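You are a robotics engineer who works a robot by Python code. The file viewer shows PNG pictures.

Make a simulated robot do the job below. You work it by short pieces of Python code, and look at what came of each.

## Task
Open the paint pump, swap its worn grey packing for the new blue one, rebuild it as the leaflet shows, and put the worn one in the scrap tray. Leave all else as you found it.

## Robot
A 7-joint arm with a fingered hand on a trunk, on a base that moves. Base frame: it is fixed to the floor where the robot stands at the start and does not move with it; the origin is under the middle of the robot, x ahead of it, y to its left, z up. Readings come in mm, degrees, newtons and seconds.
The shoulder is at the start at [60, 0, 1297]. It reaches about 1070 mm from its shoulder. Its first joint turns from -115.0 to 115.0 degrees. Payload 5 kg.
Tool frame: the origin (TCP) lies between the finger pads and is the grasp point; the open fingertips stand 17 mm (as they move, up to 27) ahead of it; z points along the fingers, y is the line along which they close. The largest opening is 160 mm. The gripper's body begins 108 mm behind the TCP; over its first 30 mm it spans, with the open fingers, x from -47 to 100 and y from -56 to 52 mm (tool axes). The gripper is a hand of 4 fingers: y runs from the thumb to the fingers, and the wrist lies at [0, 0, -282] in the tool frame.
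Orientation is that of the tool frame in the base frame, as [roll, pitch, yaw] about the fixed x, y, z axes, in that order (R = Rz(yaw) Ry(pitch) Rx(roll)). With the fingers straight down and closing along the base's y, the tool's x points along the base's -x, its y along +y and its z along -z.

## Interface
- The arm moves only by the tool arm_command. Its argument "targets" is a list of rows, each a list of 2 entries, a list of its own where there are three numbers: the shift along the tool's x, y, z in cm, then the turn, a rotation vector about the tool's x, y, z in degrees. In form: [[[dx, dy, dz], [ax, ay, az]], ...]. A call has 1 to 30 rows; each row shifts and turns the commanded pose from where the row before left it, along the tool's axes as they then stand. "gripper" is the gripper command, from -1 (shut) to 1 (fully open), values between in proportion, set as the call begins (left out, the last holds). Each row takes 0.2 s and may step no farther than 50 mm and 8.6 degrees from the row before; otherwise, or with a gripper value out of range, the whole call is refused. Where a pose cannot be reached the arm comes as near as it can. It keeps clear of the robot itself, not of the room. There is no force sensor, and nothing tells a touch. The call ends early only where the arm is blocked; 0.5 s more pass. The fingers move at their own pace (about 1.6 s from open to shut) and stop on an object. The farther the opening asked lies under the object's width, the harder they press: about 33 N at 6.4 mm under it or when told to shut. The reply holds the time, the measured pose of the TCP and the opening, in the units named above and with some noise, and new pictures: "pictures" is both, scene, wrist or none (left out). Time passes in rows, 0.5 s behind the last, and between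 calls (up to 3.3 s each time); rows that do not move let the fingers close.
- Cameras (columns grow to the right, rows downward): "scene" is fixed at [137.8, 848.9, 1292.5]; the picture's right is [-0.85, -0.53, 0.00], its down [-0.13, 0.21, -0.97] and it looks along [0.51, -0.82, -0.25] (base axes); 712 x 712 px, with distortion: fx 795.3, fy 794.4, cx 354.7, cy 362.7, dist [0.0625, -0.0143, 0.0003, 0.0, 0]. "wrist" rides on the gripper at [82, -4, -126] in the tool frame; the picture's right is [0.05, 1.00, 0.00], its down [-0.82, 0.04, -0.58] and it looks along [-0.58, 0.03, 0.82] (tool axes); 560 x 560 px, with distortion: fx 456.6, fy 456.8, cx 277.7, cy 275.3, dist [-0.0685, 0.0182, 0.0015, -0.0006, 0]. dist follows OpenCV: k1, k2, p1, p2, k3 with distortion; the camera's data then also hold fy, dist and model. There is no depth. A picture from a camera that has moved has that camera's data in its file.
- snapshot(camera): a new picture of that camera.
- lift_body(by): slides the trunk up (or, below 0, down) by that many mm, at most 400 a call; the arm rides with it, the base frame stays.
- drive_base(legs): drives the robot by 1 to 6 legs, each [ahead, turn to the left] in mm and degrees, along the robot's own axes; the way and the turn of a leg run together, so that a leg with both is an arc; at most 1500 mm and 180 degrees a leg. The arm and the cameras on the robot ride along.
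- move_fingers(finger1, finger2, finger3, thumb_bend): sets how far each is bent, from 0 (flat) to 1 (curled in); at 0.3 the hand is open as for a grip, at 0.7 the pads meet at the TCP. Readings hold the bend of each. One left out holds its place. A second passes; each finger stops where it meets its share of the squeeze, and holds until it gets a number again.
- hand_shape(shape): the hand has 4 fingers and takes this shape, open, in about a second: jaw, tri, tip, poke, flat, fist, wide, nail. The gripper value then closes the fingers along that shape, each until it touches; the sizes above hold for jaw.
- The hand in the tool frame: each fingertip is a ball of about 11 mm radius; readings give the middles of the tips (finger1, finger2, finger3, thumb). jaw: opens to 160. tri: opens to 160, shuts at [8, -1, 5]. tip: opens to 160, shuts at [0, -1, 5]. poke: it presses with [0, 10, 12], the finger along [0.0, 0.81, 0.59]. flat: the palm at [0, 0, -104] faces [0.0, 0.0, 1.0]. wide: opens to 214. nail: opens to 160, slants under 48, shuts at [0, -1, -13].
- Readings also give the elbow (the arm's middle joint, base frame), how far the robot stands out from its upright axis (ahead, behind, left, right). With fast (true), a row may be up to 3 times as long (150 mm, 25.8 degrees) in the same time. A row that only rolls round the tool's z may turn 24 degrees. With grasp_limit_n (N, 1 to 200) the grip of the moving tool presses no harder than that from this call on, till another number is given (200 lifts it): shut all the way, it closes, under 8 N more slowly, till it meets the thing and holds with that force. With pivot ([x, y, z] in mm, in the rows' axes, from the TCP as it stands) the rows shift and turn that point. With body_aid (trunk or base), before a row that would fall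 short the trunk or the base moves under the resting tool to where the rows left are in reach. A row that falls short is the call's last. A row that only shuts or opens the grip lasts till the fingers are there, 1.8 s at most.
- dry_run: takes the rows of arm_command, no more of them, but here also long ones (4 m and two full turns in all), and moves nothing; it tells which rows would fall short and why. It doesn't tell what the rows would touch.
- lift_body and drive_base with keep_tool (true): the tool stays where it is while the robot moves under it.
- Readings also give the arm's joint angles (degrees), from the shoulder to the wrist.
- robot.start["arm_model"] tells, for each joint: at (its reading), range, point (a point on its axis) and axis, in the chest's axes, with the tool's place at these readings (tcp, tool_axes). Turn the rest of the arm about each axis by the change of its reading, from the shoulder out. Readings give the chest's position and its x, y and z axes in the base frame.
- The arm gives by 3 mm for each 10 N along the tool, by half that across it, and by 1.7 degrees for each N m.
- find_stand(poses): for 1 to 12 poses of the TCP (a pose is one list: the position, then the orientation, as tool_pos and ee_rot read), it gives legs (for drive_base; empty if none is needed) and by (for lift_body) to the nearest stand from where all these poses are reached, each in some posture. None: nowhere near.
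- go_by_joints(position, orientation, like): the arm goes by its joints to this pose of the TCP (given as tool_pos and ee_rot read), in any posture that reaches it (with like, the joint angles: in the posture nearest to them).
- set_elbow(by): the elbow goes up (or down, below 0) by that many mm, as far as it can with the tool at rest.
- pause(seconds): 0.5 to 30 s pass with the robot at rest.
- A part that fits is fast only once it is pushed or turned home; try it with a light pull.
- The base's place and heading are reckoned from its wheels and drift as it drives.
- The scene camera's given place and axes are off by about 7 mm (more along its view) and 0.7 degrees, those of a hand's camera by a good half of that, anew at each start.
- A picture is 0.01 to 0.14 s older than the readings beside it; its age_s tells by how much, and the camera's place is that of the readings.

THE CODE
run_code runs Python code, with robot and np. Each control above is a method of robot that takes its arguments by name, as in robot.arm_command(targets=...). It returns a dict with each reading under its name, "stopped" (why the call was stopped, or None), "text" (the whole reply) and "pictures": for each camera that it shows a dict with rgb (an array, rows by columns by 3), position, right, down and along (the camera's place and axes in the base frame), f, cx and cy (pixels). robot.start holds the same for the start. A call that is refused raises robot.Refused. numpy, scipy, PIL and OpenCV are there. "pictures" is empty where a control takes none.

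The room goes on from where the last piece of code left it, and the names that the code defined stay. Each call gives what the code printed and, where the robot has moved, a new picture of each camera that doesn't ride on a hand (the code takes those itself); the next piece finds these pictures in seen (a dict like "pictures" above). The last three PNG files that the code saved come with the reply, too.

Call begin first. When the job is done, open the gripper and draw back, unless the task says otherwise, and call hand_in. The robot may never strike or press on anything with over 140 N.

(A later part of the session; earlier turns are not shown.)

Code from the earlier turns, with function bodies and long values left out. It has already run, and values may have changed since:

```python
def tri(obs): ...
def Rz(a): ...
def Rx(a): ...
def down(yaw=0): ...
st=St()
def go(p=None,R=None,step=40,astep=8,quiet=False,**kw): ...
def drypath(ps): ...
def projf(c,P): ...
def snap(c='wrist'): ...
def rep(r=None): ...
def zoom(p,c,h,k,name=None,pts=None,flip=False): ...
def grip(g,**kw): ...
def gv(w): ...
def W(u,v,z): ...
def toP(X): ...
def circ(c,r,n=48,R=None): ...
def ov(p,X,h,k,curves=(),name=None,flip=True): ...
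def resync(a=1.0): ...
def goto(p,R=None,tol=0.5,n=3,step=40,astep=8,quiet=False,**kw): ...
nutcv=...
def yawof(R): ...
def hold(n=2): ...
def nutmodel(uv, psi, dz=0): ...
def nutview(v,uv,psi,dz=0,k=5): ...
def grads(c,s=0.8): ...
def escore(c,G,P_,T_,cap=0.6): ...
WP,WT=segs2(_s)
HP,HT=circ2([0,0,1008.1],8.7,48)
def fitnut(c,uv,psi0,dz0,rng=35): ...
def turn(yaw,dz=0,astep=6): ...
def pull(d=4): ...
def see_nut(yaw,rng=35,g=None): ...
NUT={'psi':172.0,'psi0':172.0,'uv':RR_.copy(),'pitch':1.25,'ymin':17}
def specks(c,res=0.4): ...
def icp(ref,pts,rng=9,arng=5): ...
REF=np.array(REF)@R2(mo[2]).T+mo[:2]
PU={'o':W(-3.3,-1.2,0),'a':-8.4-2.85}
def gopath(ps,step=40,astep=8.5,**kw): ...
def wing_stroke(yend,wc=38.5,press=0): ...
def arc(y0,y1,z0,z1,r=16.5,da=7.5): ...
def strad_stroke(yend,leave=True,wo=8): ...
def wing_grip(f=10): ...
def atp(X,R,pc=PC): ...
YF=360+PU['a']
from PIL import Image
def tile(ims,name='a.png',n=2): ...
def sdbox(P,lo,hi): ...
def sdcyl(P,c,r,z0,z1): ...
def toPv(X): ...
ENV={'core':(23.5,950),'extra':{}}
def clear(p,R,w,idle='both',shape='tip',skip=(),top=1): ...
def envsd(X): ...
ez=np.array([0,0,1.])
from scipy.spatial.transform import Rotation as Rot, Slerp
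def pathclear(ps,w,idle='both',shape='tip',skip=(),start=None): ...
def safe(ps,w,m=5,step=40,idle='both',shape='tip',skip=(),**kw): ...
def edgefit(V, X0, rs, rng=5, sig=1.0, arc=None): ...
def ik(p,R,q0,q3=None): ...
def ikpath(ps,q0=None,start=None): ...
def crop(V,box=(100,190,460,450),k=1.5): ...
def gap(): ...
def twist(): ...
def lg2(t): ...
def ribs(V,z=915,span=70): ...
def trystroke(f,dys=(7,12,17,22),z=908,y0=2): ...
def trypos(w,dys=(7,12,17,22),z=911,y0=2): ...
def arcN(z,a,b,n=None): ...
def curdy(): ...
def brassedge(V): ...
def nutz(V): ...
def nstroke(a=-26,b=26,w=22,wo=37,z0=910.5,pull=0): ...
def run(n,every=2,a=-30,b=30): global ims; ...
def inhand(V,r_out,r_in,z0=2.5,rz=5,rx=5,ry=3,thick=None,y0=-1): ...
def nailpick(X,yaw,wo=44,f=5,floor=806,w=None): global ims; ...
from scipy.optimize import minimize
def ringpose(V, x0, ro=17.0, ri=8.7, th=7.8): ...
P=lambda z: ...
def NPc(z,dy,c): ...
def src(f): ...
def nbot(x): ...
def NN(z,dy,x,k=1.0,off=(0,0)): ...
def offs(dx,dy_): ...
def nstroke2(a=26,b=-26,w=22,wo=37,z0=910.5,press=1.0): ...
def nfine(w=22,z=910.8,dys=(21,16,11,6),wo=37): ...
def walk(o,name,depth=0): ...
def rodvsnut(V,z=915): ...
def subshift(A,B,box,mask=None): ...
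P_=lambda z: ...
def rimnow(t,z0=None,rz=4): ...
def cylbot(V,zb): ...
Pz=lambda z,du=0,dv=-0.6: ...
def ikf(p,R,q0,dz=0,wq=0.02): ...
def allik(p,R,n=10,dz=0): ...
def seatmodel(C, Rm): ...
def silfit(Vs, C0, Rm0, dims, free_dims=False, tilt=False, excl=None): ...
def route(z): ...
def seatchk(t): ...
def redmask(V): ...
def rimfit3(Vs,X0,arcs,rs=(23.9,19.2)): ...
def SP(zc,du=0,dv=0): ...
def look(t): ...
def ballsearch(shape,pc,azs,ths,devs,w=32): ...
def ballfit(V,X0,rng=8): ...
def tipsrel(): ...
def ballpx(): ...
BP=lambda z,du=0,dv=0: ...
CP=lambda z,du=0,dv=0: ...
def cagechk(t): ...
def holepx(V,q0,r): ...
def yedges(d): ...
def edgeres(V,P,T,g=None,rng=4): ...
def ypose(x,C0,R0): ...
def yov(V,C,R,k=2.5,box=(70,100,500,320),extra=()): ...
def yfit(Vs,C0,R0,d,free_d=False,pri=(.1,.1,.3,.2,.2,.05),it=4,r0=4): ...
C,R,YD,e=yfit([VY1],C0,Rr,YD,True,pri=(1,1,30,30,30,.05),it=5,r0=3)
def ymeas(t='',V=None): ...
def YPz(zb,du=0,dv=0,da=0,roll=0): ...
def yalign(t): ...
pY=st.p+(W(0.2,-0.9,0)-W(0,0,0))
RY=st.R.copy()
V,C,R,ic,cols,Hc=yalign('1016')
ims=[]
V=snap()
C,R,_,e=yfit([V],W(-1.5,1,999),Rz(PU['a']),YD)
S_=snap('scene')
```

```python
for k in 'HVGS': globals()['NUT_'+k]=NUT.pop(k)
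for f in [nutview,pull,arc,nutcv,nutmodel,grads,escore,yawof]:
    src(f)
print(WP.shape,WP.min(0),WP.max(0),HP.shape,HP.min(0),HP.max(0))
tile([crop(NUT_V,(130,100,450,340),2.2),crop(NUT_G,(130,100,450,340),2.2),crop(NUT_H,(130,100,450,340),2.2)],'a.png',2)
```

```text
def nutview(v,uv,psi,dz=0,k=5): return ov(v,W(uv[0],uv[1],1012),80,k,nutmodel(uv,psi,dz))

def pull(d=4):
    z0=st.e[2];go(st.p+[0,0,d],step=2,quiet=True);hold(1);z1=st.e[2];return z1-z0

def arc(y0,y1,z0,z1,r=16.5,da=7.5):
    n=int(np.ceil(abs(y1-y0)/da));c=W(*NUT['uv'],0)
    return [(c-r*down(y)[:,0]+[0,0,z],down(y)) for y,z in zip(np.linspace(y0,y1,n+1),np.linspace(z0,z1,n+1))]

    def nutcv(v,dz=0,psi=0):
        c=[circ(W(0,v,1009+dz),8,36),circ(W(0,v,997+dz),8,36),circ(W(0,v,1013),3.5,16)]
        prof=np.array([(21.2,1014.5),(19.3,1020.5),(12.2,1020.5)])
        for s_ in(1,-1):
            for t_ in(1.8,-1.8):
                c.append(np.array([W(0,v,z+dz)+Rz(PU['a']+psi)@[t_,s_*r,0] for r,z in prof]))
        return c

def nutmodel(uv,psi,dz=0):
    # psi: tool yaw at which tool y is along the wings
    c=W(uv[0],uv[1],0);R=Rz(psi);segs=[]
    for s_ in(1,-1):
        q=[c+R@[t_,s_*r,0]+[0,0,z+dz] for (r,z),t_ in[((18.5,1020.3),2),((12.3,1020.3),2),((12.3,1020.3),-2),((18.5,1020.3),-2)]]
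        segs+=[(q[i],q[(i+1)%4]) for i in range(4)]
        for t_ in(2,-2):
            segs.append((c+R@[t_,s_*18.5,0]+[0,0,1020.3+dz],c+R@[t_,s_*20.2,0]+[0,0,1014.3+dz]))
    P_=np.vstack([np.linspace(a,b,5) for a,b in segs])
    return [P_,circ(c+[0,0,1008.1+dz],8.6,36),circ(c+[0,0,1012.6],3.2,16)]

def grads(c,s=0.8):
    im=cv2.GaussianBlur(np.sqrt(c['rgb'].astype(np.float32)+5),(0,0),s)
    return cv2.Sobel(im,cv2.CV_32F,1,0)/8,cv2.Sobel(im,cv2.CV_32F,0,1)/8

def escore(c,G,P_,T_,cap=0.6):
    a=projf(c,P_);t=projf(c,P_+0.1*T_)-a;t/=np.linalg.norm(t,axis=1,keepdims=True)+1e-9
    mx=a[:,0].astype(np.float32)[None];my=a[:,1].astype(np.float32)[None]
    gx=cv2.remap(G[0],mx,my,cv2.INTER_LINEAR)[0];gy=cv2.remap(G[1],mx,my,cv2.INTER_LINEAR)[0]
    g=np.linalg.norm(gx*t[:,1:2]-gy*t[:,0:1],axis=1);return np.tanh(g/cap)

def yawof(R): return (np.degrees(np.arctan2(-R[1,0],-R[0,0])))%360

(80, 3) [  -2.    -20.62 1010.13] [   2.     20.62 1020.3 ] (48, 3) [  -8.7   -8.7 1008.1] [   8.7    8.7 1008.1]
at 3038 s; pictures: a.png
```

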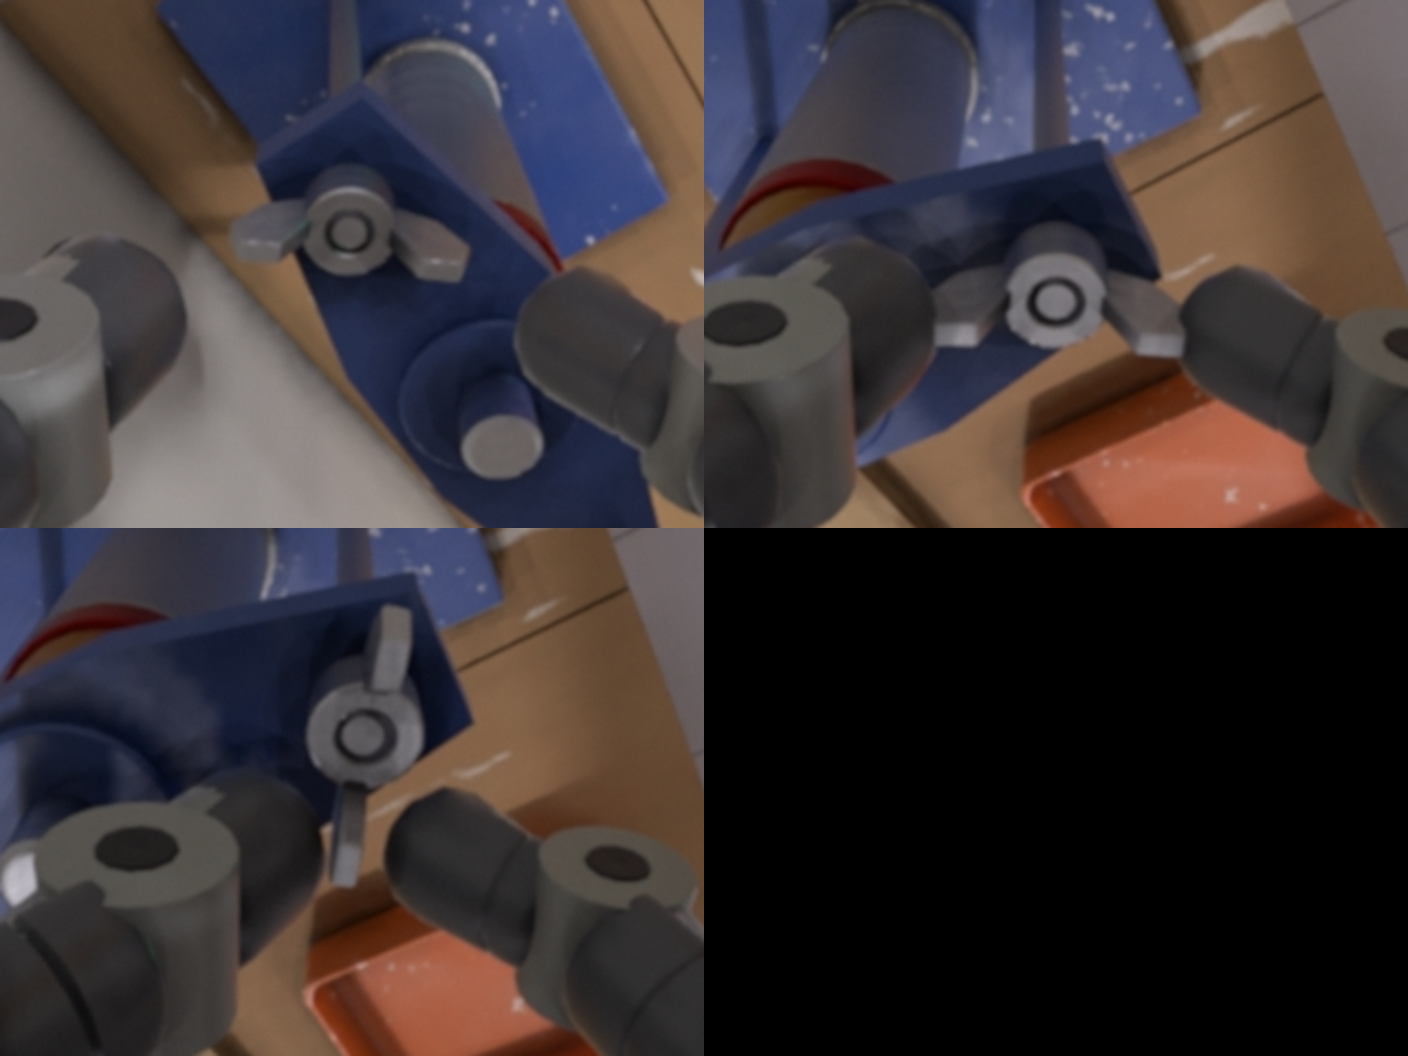

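```python
ENV['core']=(24,999)
_envA=envsd
def envsd(X):
    d=_envA(X); P=toPv(X)
    d['yoke']=np.minimum(np.minimum(sdbox(P,(-24,-25,986),(24,25,999)),sdbox(P,(-17,-70,986),(17,70,999))),sdcyl(P,(0,0),20,990,1002.5)); d['spigot']=sdcyl(P,(0,0),ENV.get('spig',(8,1019))[0],999,ENV.get('spig',(8,1019))[1])
    return d
ps=[(W(-130,40,1070),down(YF)),(np.array([450,-100,1000.]),down(310)),(np.array([430,75,885.]),down(270))]
ikpath(ps); safe(ps,24,m=6); resync(0.9); hold(1); VN1=snap()
go(np.array([400,85,875.]),down(225),quiet=True); hold(1); VN2=snap(); rep()
tile([Image.fromarray(VN1['rgb']).resize((900,900)),Image.fromarray(VN2['rgb']).resize((900,900))],'a.png',2)
```

```text
[  12.   21.   -0.  101.  -19.   68. -117.] err 0.0 q7 -134.0 -117.0
[-29.  13.  -0. 124. -13.  50. -31.] err 0.0 q7 -117.0 -31.0
[-49.  35.  -1. 112.  -9.  39.  32.] err 0.0 q7 -31.0 32.0
[(25.8, 'spigot', 'th_nail'), (99.8, 'leaflet', 'idle_nail'), (23.8, 'knob', 'idle_nail')]
every row is in reach

t 3042.5 est [424.31  71.32 885.79] err [-5.69 -3.68  0.79] [-0.12 -0.14  0.47] w 23.0 q [-49.9, 33.8, -1.7, 113.4, -8.4, 38.1, 30.5] elbz 1473.7 
t 3044.6 est [401.7   86.27 875.31] err [1.7  1.27 0.31] [ 0.14 -0.39  0.22] w 23.0 q [-62.3, 34.9, -12.6, 114.9, 4.3, 36.1, 69.2] elbz 1473.3
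at 3045 s; pictures: scene, a.png
```

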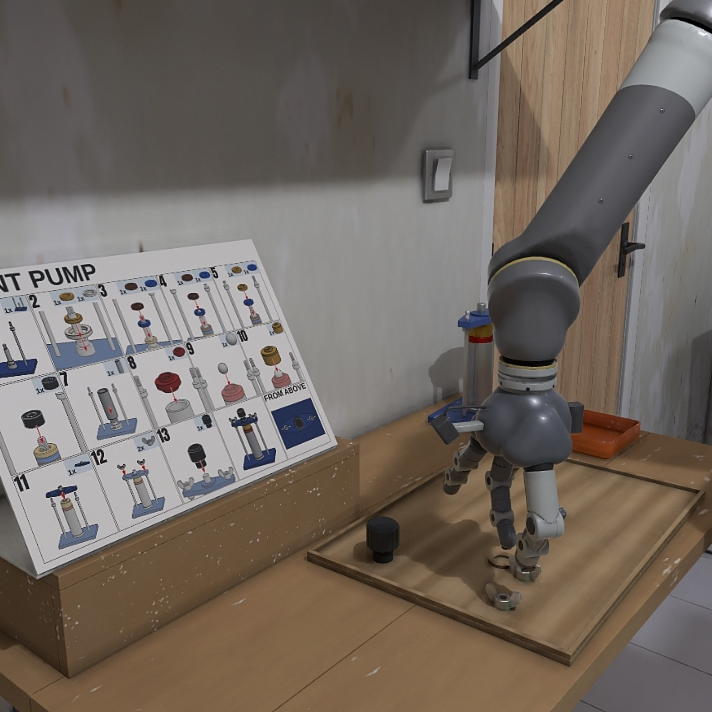

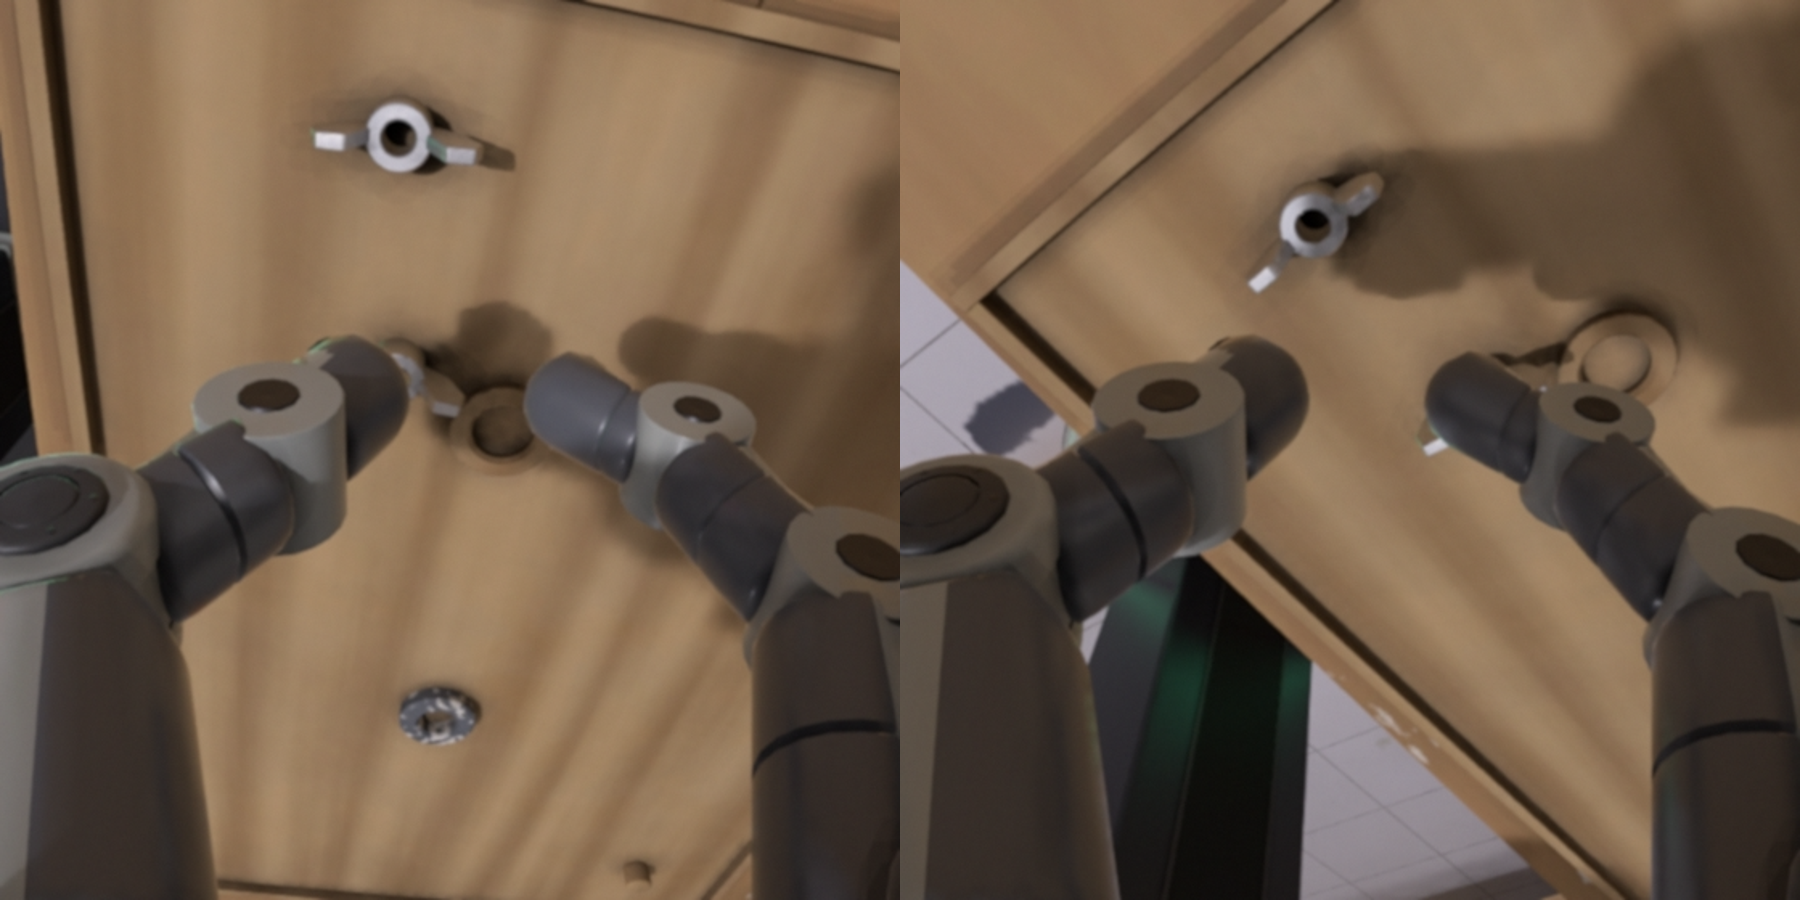

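```python
NW=WP-[0,0,999]; NH=HP-[0,0,999]
tt_=np.linspace(0,2*np.pi,24,endpoint=False); NI=np.c_[4.6*np.cos(tt_),4.6*np.sin(tt_),np.full(24,9.1)]; NIT=np.c_[-np.sin(tt_),np.cos(tt_),0*tt_]
def nfit(Vs,C0,R0,free=(0,1,5),rng=4,arng=25,hole=True):
    Gs=[grads(V) for V in Vs]
    def pose(x): return C0+x[:3],R0@Rot.from_rotvec(x[3:6],degrees=True).as_matrix()
    def sc(x,wing=1):
        C,R=pose(x); s=0
        for V,G in zip(Vs,Gs):
            s+=escore(V,G,NH@R.T+C,HT@R.T).mean()+(0.5*escore(V,G,NI@R.T+C,NIT@R.T).mean() if hole else 0)+(wing*escore(V,G,NW@R.T+C,WT@R.T).mean() if wing else 0)
        return -s/len(Vs)
    g=np.arange(-rng,rng+.01,.4); b=min((sc(np.array([a,b,0,0,0,0.]),0),a,b) for a in g for b in g)
    c=min((sc(np.array([b[1],b[2],0,0,0,p])),p) for p in np.arange(-arng,arng+.1,1.))
    x0=np.array([b[1],b[2],0,0,0,c[1]]); fr=list(free)
    def f(y): x=x0.copy(); x[fr]=y; return sc(x)
    for k in range(2):
        r=minimize(f,x0[fr],method='Nelder-Mead',options=dict(initial_simplex=x0[fr]+np.vstack([np.zeros(len(fr)),np.diag(np.array([.4,.4,.6,2,2,1.5])[fr])]),xatol=.02,fatol=1e-4)); x0[fr]=r.x
    return (*pose(x0),-r.fun)
def nov(V,C,R,h=60,k=5): return ov(V,C+R@[0,0,12],h,k,[NW@R.T+C,NH@R.T+C,NI@R.T+C],flip=False)
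def psiof(R): return np.degrees(np.arctan2(-R[0,1],R[1,1]))
X0,e=tri([(VN1,np.array([399,136])*560/900),(VN2,np.array([1314-900,226])*560/900)]); print(X0,e)
C,R,s=nfit([VN1,VN2],np.r_[X0[:2],806],Rz(88),free=(0,1,2,5)); print(C,psiof(R),s); NR=(C,psiof(R))
tile([nov(VN1,C,R),nov(VN2,C,R)],'a.png',2)
```

```text
[405.73 109.35 816.29] [0.1, 0.1]
[405.55 109.4  806.88] 87.17429727697666 2.118053818708866
at 3045 s; pictures: a.png
```

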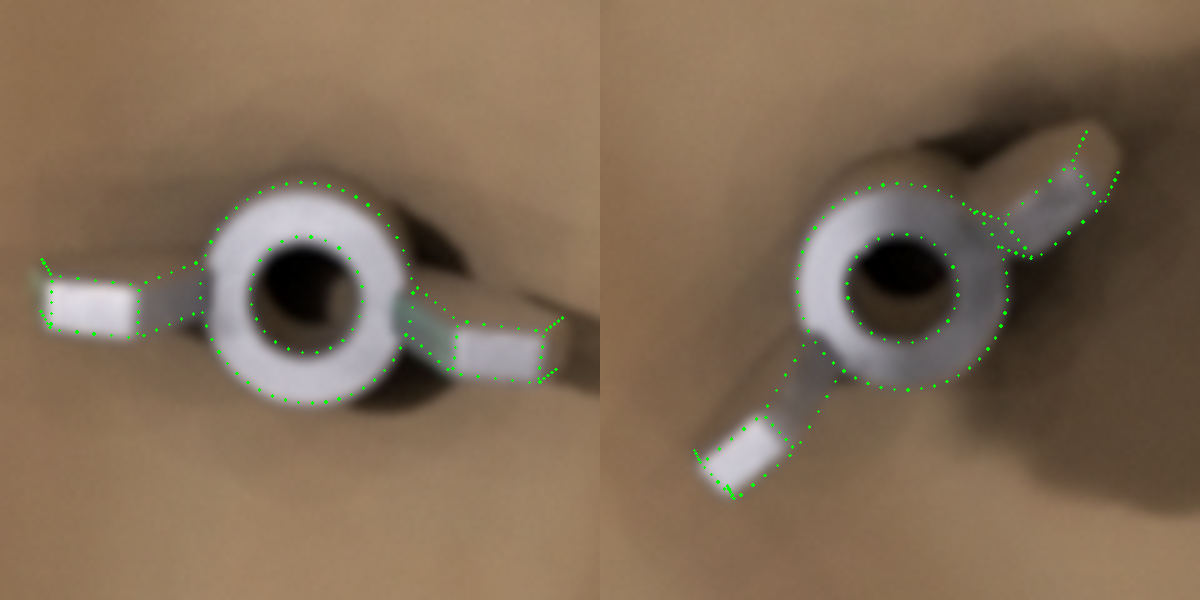

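```python
ENV['extra'].pop('nutR',None)
PCW=np.array([0,-0.8,5.0])
def wingpose(C,yaw,h=16.5,r=16.0,rx=-7.5):
    R=down(yaw)@Rx(rx); return atp(C-r*down(yaw)[:,0]+ez*h,R,PCW),R
for yaw in (177.2,357.2): print(yaw,clear(*wingpose(np.r_[NR[0][:2],806],yaw),16,top=4))
for nm,uv,oth in (('R',(0,-55),(0,55)),('L',(0,55),(0,-55))):
    ENV['extra']['other']=(tuple(W(*oth,0)[:2]),21,999,1021)
    for yaw in (25,35,50,70,90,110,130,140,150,160):
        c=W(*uv,0); Rr=down(yaw); sk_=[('rod'+nm,'')]
        a=clear(c+ez*1021,Rr,50,skip=sk_); b=clear(c-17.5*Rr[:,0]+ez*1019.5,Rr,16,idle='ext',skip=sk_)
        q,e=ik(c+ez*1021,Rr,np.array([-15,55,-50,70,15,90,116+87-yaw]).clip(-170,170))
        print(nm,yaw,'wing',a,'strad',b,'q7',round(q[6]),round(e,1))
ENV['extra'].pop('other')
```

```text
177.2 [(-1.0, 'tray', 'th_nail'), (0.2, 'nutL', 'idle+30_tip'), (5.0, 'bench', 'th_nail'), (101.9, 'worn', 'idle_nail')]
357.2 [(-1.3, 'nutL', 'th_hub'), (-1.0, 'tray', 'th_nail'), (5.0, 'bench', 'th_nail'), (113.4, 'knob', 'idle-30_hub')]
R 25 wing (-9.7, 'other', 'idle-30_tip') strad (1.5, 'yoke', 'f2_nail') q7 172 0.3
R 35 wing (3.0, 'yoke', 'f2_nail') strad (1.5, 'yoke', 'f2_nail') q7 164 0.0
R 50 wing (5.4, 'yoke', 'f2_nail') strad (1.5, 'yoke', 'f2_nail') q7 149 0.0
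R 70 wing (12.9, 'yoke', 'f2_tip') strad (1.5, 'yoke', 'f2_nail') q7 129 0.0
R 90 wing (14.1, 'yoke', 'f2_tip') strad (2.4, 'yoke', 'f2_nail') q7 109 0.0
R 110 wing (12.1, 'yoke', 'f2_tip') strad (1.0, 'yoke', 'th_nail') q7 89 0.0
R 130 wing (3.8, 'yoke', 'th_nail') strad (1.0, 'core', 'th_nail') q7 69 0.0
R 140 wing (2.5, 'yoke', 'th_nail') strad (0.8, 'yoke', 'th_nail') q7 59 0.0
R 150 wing (0.5, 'wall', 'cam') strad (1.0, 'yoke', 'th_nail') q7 49 0.0
R 160 wing (-3.4, 'wall', 'cam') strad (1.0, 'yoke', 'th_nail') q7 39 0.0
L 25 wing (1.0, 'yoke', 'th_nail') strad (4.9, 'yoke', 'th_nail') q7 172 1.7
L 35 wing (2.5, 'yoke', 'th_nail') strad (7.0, 'yoke', 'f2_nail') q7 172 0.2
L 50 wing (6.0, 'yoke', 'th_nail') strad (6.1, 'yoke', 'f2_nail') q7 158 0.0
L 70 wing (12.9, 'yoke', 'f2_tip') strad (3.0, 'yoke', 'f2_nail') q7 138 0.0
L 90 wing (14.1, 'yoke', 'f2_tip') strad (2.4, 'yoke', 'f2_nail') q7 118 0.0
L 110 wing (12.1, 'yoke', 'f2_tip') strad (4.7, 'yoke', 'f2_nail') q7 98 0.0
L 130 wing (3.7, 'yoke', 'f2_nail') strad (5.0, 'yoke', 'f2_nail') q7 78 0.0
L 140 wing (3.0, 'yoke', 'f2_nail') strad (4.3, 'yoke', 'f2_nail') q7 68 0.0
L 150 wing (-10.4, 'other', 'idle+30_tip') strad (3.1, 'yoke', 'f2_nail') q7 58 0.0
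L 160 wing (-14.6, 'other', 'idle+30_tip') strad (1.8, 'yoke', 'f2_nail') q7 48 0.0
at 3045 s; pictures: none, as the robot has not moved
```

```python
go(np.array([400,35,875.]),down(200),quiet=True); hold(1); VN3=snap()
go(np.array([410,30,875.]),down(260),quiet=True); hold(1); VN4=snap()
C,R,s=nfit([VN3,VN4],np.array([406,47,806.9]),Rz(60),free=(0,1,2,5),rng=6,arng=89); print(C,psiof(R),s); NL=(C,psiof(R))
tile([nov(VN3,C,R),nov(VN4,C,R)],'a.png',2)
def nutenv(name,C,psi):
    for k in [k for k in ENV['extra'] if k.startswith(name)]: ENV['extra'].pop(k)
    if C is None: return
    ENV['extra'][name]=(tuple(C[:2]),9,C[2]-1,C[2]+9.5)
    for i,r in enumerate((-18.5,-14.5,-10.5,10.5,14.5,18.5)): ENV['extra'][name+str(i)]=(tuple((C+Rz(psi)@[0,r,0])[:2]),2.8,C[2]+5,C[2]+21.5)
nutenv('nutL',*NL)
for yaw in (177.2,357.2): print('pick R',yaw,clear(*wingpose(np.r_[NR[0][:2],806],yaw,17.8),16,top=3))
```

```text
[406.65  40.15 808.18] 80.56503337138737 2.153359053927825
pick R 177.2 [(0.3, 'tray', 'th_nail'), (6.3, 'bench', 'th_nail'), (12.9, 'nutL1', 'idle+30_tip')]
pick R 357.2 [(0.3, 'tray', 'th_nail'), (6.3, 'bench', 'th_nail'), (20.2, 'nutL2', 'th')]
at 3049 s; pictures: scene, a.png
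```

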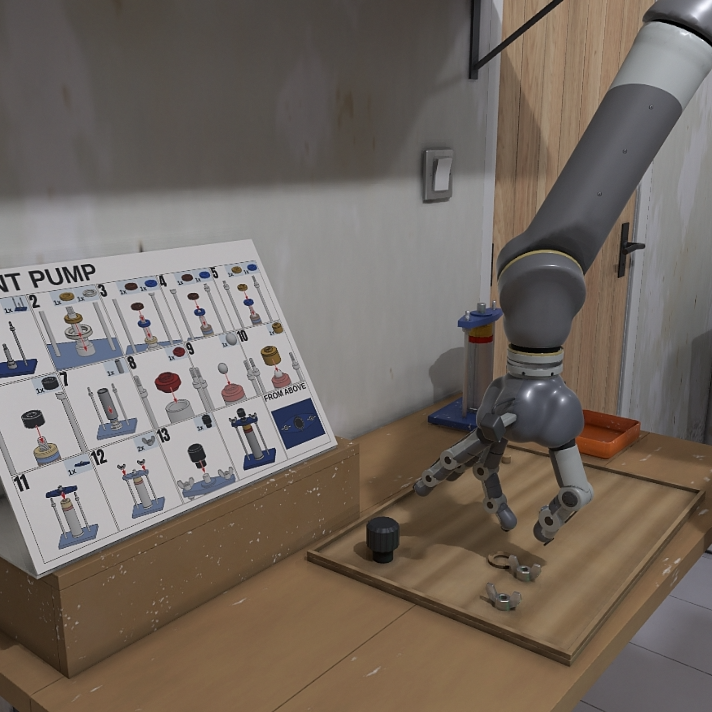

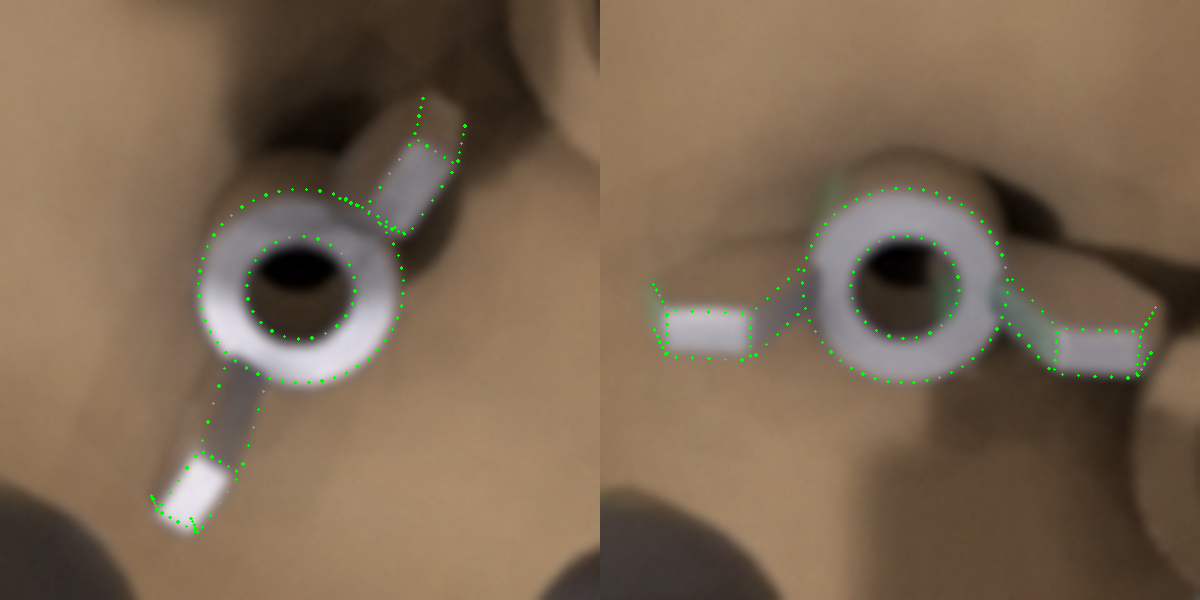

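```python
def picknut(N,yaw,h=18.0):
    global ims
    C=np.r_[N[0][:2],806.]; p,R=wingpose(C,yaw,h)
    go(np.r_[p[:2],875],R,quiet=True); grip(gv(16),grasp_limit_n=200); hold(2)
    goto(p+ez*16,R,step=15,quiet=True); V=snap(); C2,R2_,s=nfit([V],np.r_[C[:2],807.4],Rz(N[1]),rng=2.4,arng=8); print('seen',C2,psiof(R2_),s); ims.append(nov(V,C2,R2_,70,4))
    assert np.abs(C2-C)[:2].max()<2.5
    C=np.r_[C2[:2],806.]; p,R=wingpose(C,yaw,h)
    goto(p,R,step=6,quiet=True,tol=0.4); lg2('at'); print(st.e-p); V=snap(); ims.append(crop(V,(180,140,390,350),2.7))
    Cb,Rb_,s=nfit([V],np.r_[C[:2],807.4],Rz(N[1]),rng=2,arng=6); print('at',Cb,psiof(Rb_),s)
    grip(-1,grasp_limit_n=13); hold(2); lg2('shut'); print(st.last['fingertips']); V=snap(); ims.append(crop(V,(180,140,390,350),2.7))
    Cb,Rb_,s=nfit([V],np.r_[C[:2],807.4],Rz(N[1]),rng=2,arng=6); print('shut',Cb,psiof(Rb_),s)
    NT.update(c=st.eR.T@(Cb-st.e),R=st.eR.T@Rb_,V=V); NT['c0']=NT['c'].copy(); NT['R0']=NT['R'].copy()
    go(st.p+ez*14,R,step=4,quiet=True); hold(3); lg2('up'); print(st.last['fingertips']); V=snap(); ims.append(crop(V,(180,140,390,350),2.7)); return V
NT={}; ims=[]
V=picknut(NR,177.2); tile(ims,'a.png',2)
```

```text
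seen [403.99 109.03 807.4 ] 87.36120644389077 2.25137563879362
at       t3055.9 w15.2 g15.7 c0.5 e-p [ 0.8  0.3 -0.4] twist 0.15
[ 0.84 -0.3   0.45]
at [405.37 109.37 807.4 ] 87.1923882189686 2.2249455686840958
shut     t3057.9 w0.3 g0.5 c-0.7 e-p [-1.7  0.2  0.8] twist 0.31
[[30.2, 100.1, 3.2], [0.3, 9.6, 6.1], [-29.8, 107.0, -0.9], [1.2, -12.9, 3.1]]
shut [403.31 108.35 807.4 ] 88.92362342133282 2.2282457503469546
up       t3059.8 w0.3 g0.5 c-0.7 e-p [-1.6  0.6  0.7] twist 0.24
[[30.1, 94.2, 5.0], [0.3, 9.6, 6.1], [-29.5, 95.3, 4.0], [1.2, -12.9, 3.1]]
at 3060 s; pictures: scene, a.png
```

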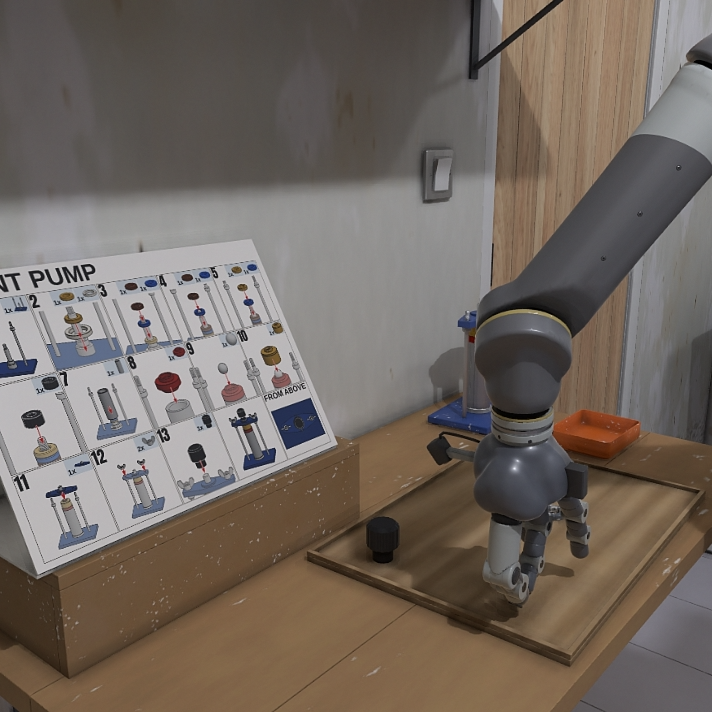

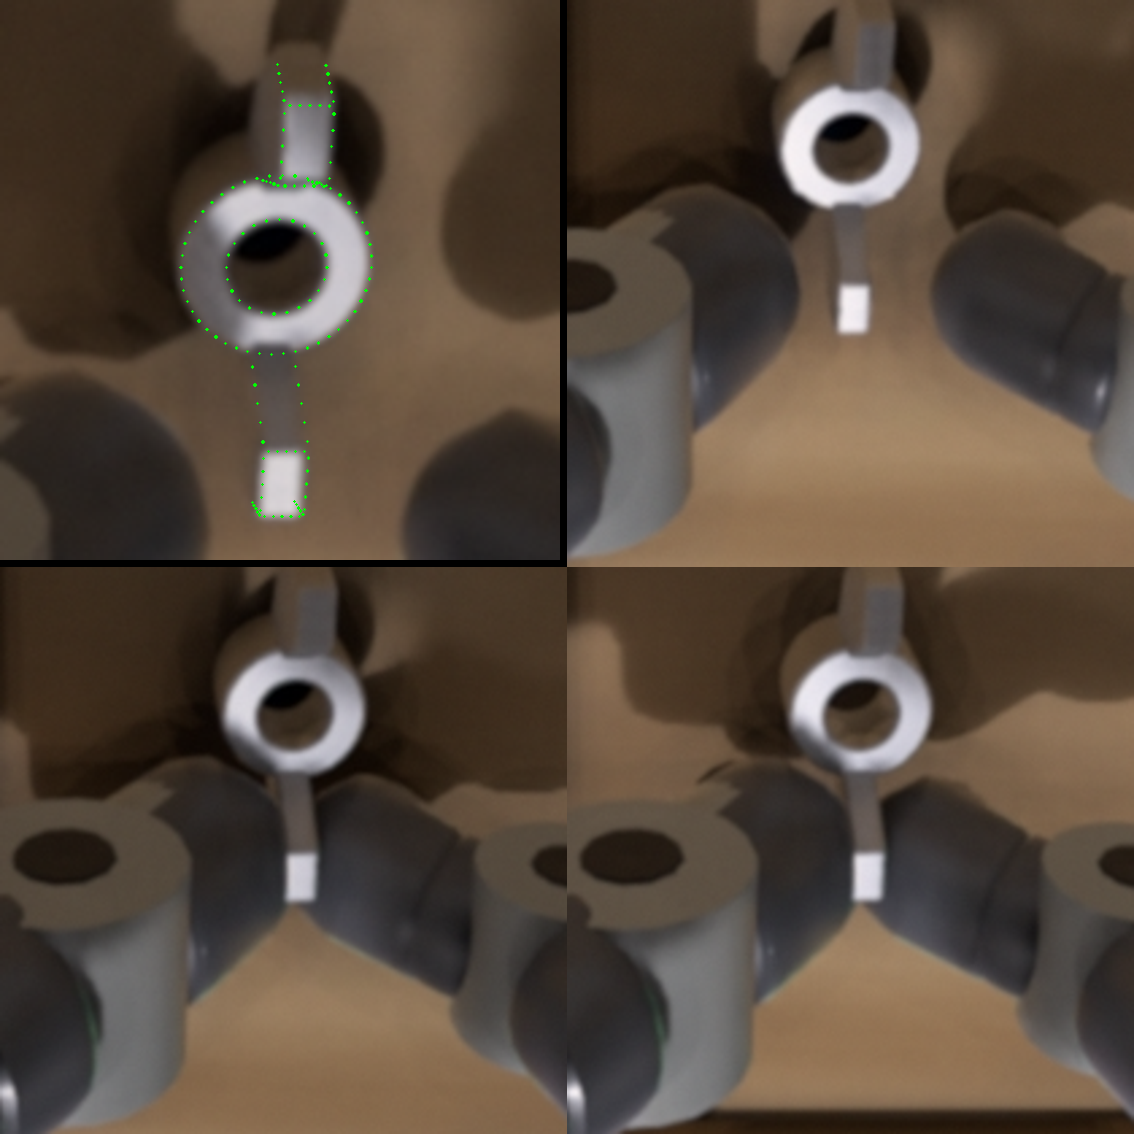

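```python
def nmeas(t='',free=(0,1,3,4,5)):
    V=snap(); C0=st.e+st.eR@NT['c']; R0=st.eR@NT['R']
    C,R,s=nfit([V],C0,R0,free=free,rng=1.2,arng=3)
    print(t,'d tool',np.round(st.eR.T@(C-C0),1),'drot',np.round(Rot.from_matrix(R0.T@R).as_rotvec(degrees=True),1),'uv',np.round(toP(C),1),'axis',np.round(R[:,2],2),'s %.2f g %.1f'%(s,gap()),'e-p',np.round(st.e-st.p,1)); return V,C,R
def NPose(uv,z0,yaw):
    R=down(yaw)@Rx(-7.5); return atp(W(uv[0],uv[1],z0),R,NT['c']),R
def carrynut(uv,yaw=130):
    R1=st.R.copy(); Rm=down(160)@Rx(-7.5)
    ps=[(st.p+ez*60,R1),(np.array([450,-150,1010.]),Rm),(NPose((uv[0]-110,uv[1]),1040,yaw)),NPose(uv,1040,yaw),NPose(uv,1027,yaw)]
    print(pathclear(ps,2)); assert drypath(ps+[NPose(uv,1004,yaw),NPose(uv,1004,85),NPose(uv,1004,40)])
    gopath(ps[:2],step=20,astep=6); nmeas('a',(0,1,5)); gopath(ps[2:4],step=20,astep=6); resync(0.9); goto(*ps[4],step=8,quiet=True,tol=0.4)
print(NT['c'],Rot.from_matrix((down(0)@Rx(-7.5))@NT['R']).as_euler('xyz',degrees=True))
carrynut((0,-55)); V,C,R=nmeas('over'); print(icp(REF,specks(V),4,3))
Xt,s=edgefit(V,W(0,-55,1013.5),[(3.0,0),(4.0,-1.2)],rng=3,sig=0.6); print(toP(Xt),s)
tile([Image.fromarray(V['rgb']),ov(V,C,70,5,[NW@R.T+C,NH@R.T+C,NI@R.T+C,circ(Xt,3,24),circ(np.r_[Xt[:2],999],4.8,24)],flip=False)],'a.png',2)
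```

```text
[16.93 -2.24 20.84] [  0.36   0.31 -88.58]
[(15.5, 'tray', 'th_nail'), (70.7, 'nutL5', 'f2_nail'), (88.9, 'yoke', 'th_hub'), (15.4, 'wall', 'cam'), (15.4, 'wall', 'cam')]
every row is in reach

a d tool [ 0.3 -0.2 -0. ] drot [ 0.  -0.  -0.1] uv [-235.   310.   986.3] axis [0. 0. 1.] s 2.22 g 0.5 e-p [-0.9 -1.8 -2.9]
over d tool [0.3 0.  0. ] drot [ 2.1 -0.8 -0. ] uv [   0.6  -55.4 1027. ] axis [ 0.02 -0.04  1.  ] s 1.94 g 0.0 e-p [ 0.2 -0.3 -0.1]
(array([-1.36,  1.22, -0.  ]), 19)
[  -1.45  -51.86 1013.5 ] 8.139004
at 3071 s; pictures: scene, a.png
```

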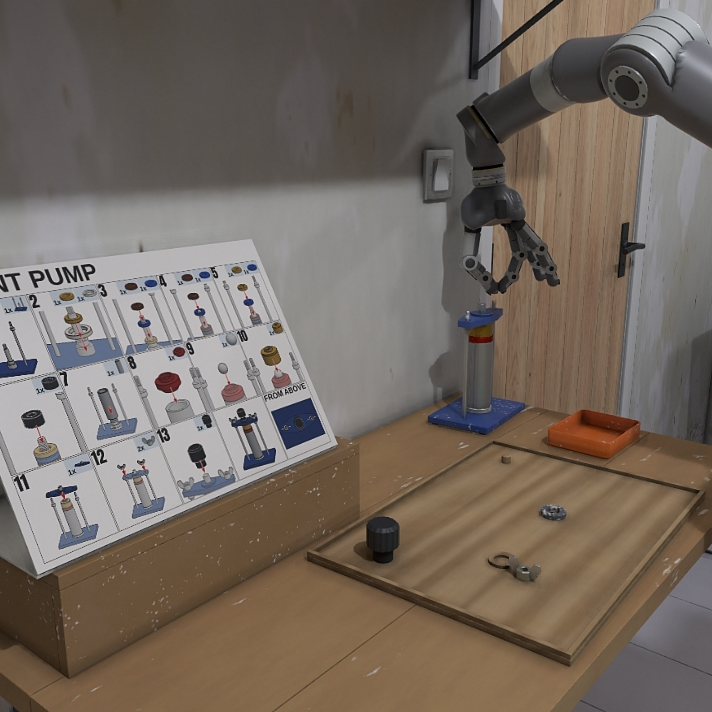

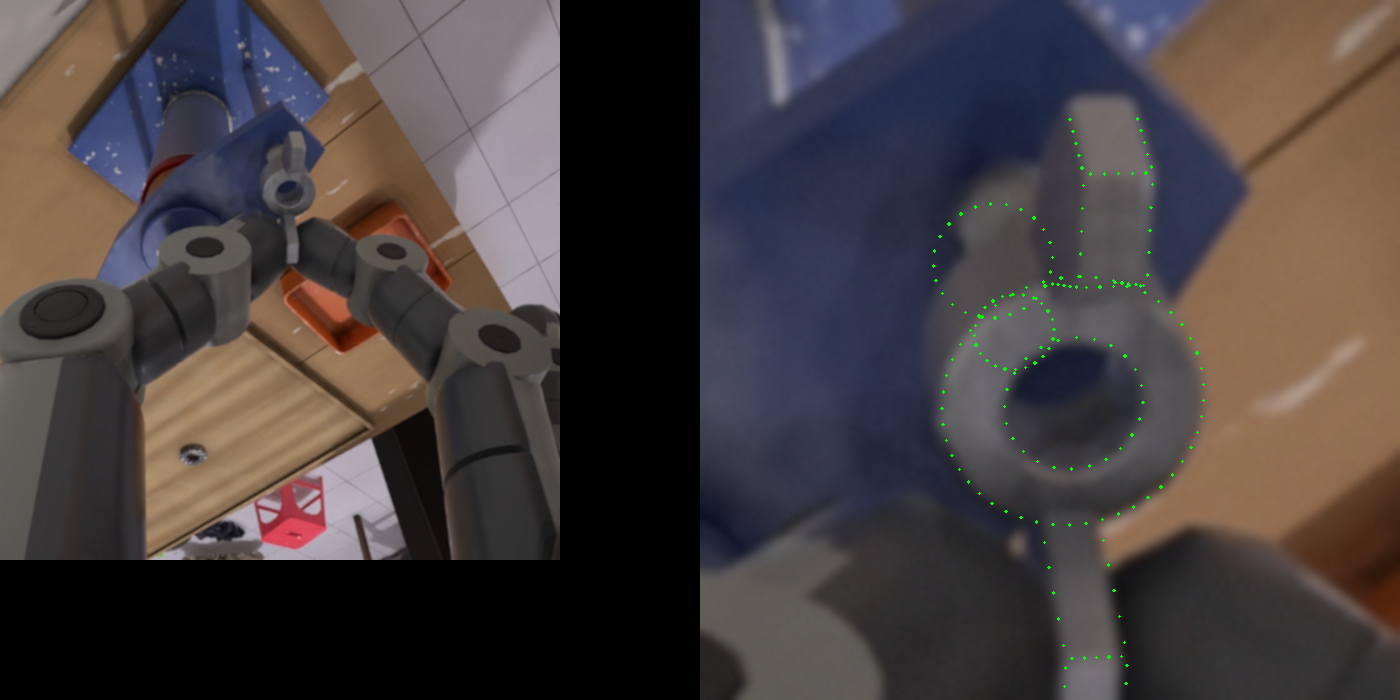

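```python
def rodtip(V,uv,z=1013.5,rng=3):
    G=grads(V); t=np.linspace(0,2*np.pi,24,endpoint=False); D_=np.c_[np.cos(t),np.sin(t),0*t]; T_=np.c_[-np.sin(t),np.cos(t),0*t]
    def sc(x):
        c=W(uv[0]+x[0],uv[1]+x[1],0); v=c-np.array(V['position']); v[2]=0; v/=np.linalg.norm(v); sd=np.cross(ez,v)
        far=D_@v>0.2; zz=np.linspace(1002,z-1.5,8)[:,None]*ez
        Ps=np.vstack([c+sd*4.05+zz,c-sd*4.05+zz]); Ts=np.tile(ez,(16,1))
        return -(escore(V,G,c+ez*z+D_*3.0,T_).mean()*0.5+escore(V,G,c+ez*(z-1.0)+D_[far]*4.05,T_[far]).mean()+escore(V,G,Ps,Ts).mean())
    g=np.arange(-rng,rng+.01,.25); b=min((sc((a,b)),a,b) for a in g for b in g); return np.array([uv[0]+b[1],uv[1]+b[2]]),-b[0]
def seerod(uv,yaw):
    p,R=NPose(uv,1027,yaw); go(p+down(yaw)[:,1]*15-down(yaw)[:,0]*4,R,step=8,quiet=True); hold(1)
    V=snap(); t,s=rodtip(V,uv); ic,n=icp(REF,specks(V),4,3); print('tip',t,round(s,2),'icp',ic,n)
    return V,t,ic
V,tR,ic=seerod((0,-55),130); Xt=W(*tR,1013.5)
ims=[ov(V,Xt,50,6,[circ(Xt,3,24),circ(Xt-ez,4.05,24),circ(np.r_[Xt[:2],999],4.05,24)],flip=False)]
goto(*NPose(tR,1020,130),step=6,quiet=True,tol=0.35); V,C,R=nmeas('back',(0,1,5)); print(icp(REF,specks(V),4,3))
ims.append(ov(V,C,60,5,[NW@R.T+C,NH@R.T+C,NI@R.T+C,circ(np.r_[Xt[:2],999],4.05,24)],flip=False)); tile(ims,'a.png',2)
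```

```text
tip [ -0.25 -54.5 ] 2.17 icp [-1.17  1.61  0.15] 21
back d tool [0.6 0.2 0. ] drot [-0.   0.   0.1] uv [  -0.1  -54.2 1019.2] axis [ 0. -0.  1.] s 1.97 g 0.0 e-p [-0.3  0.8 -0.9]
(array([-1.22,  1.38, -0.  ]), 18)
at 3074 s; pictures: scene, a.png
```

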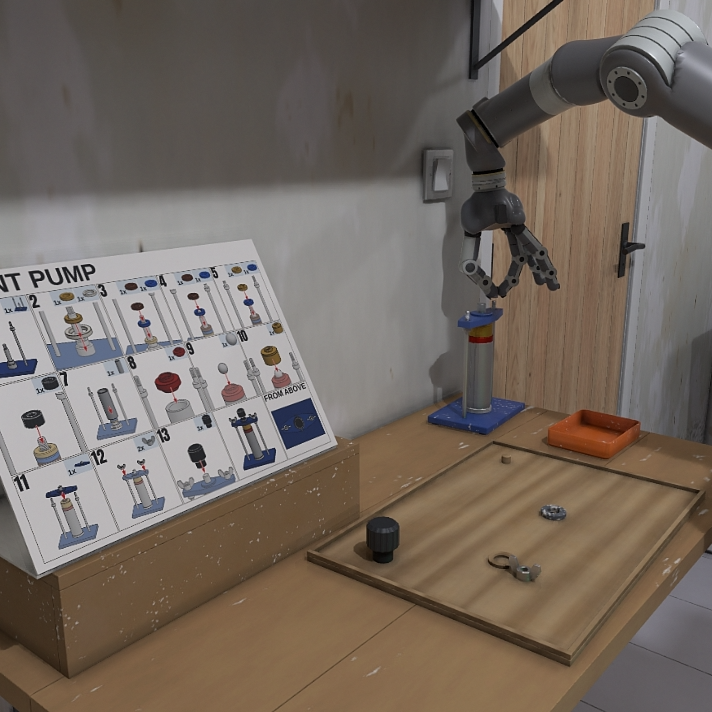

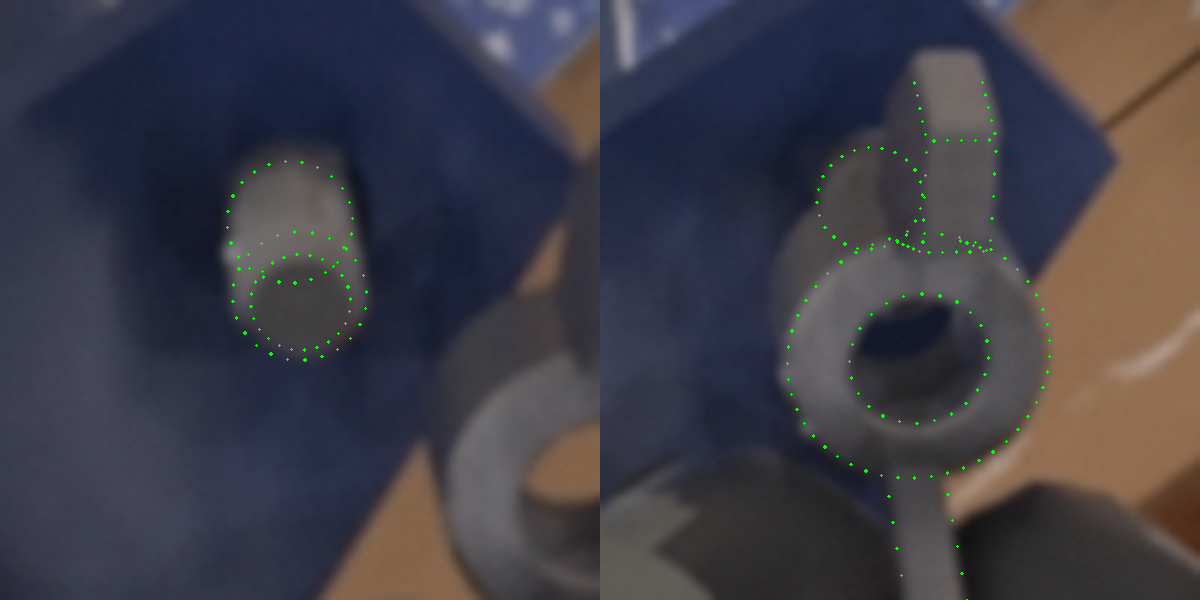

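```python
def lowernut(dzs,shift=(0,0)):
    global ims
    p0=st.p+(W(*shift,0)-W(0,0,0)); R0=st.R.copy()
    for dz in dzs:
        go(p0-ez*dz,R0,step=3,quiet=True); V,C,R=nmeas('dz%.1f'%dz); ims.append(crop(V,(220,110,370,290),3))
        dev=np.degrees(Rot.from_matrix((st.eR@NT['R']).T@R).magnitude())
        if (st.e-st.p)[2]>1.4 or dev>6: break
    return V,C,R
ims=[]; V,C,R=lowernut((4,6.5,9,11.5,14,16,18),(-0.1,-0.4)); tile(ims,'a.png',4)
```

```text
dz4.0 d tool [ 0.1 -0.2 -0. ] drot [ 2.7 -1.3  0.2] uv [  -1.1  -54.  1014.8] axis [ 0.02 -0.05  1.  ] s 2.02 g 0.0 e-p [-1.1  0.8 -1.2]
dz6.5 d tool [ 0.5 -0.2 -0. ] drot [ 0.6 -1.4  0.2] uv [   0.7  -54.5 1013.6] axis [-0.01 -0.03  1.  ] s 2.03 g 0.0 e-p [ 0.4  0.6 -0. ]
dz9.0 d tool [0.1 0.6 0.1] drot [-0.9 -0.2 -0.6] uv [  -0.5  -54.5 1011.6] axis [-0.01  0.01  1.  ] s 2.02 g 0.0 e-p [0.  0.8 0.5]
dz11.5 d tool [-0.7  1.   0.1] drot [-1.9 -0.4 -1.1] uv [  -1.5  -53.7 1009.6] axis [-0.02  0.01  1.  ] s 1.95 g 0.0 e-p [0.  1.2 1.2]
dz14.0 d tool [-1.   1.6  0.2] drot [-3.4  0.5 -1.7] uv [  -2.6  -53.7 1009.2] axis [-0.03  0.04  1.  ] s 1.96 g 0.0 e-p [-0.5  1.5  3.3]
at 3077 s; pictures: scene, a.png
```

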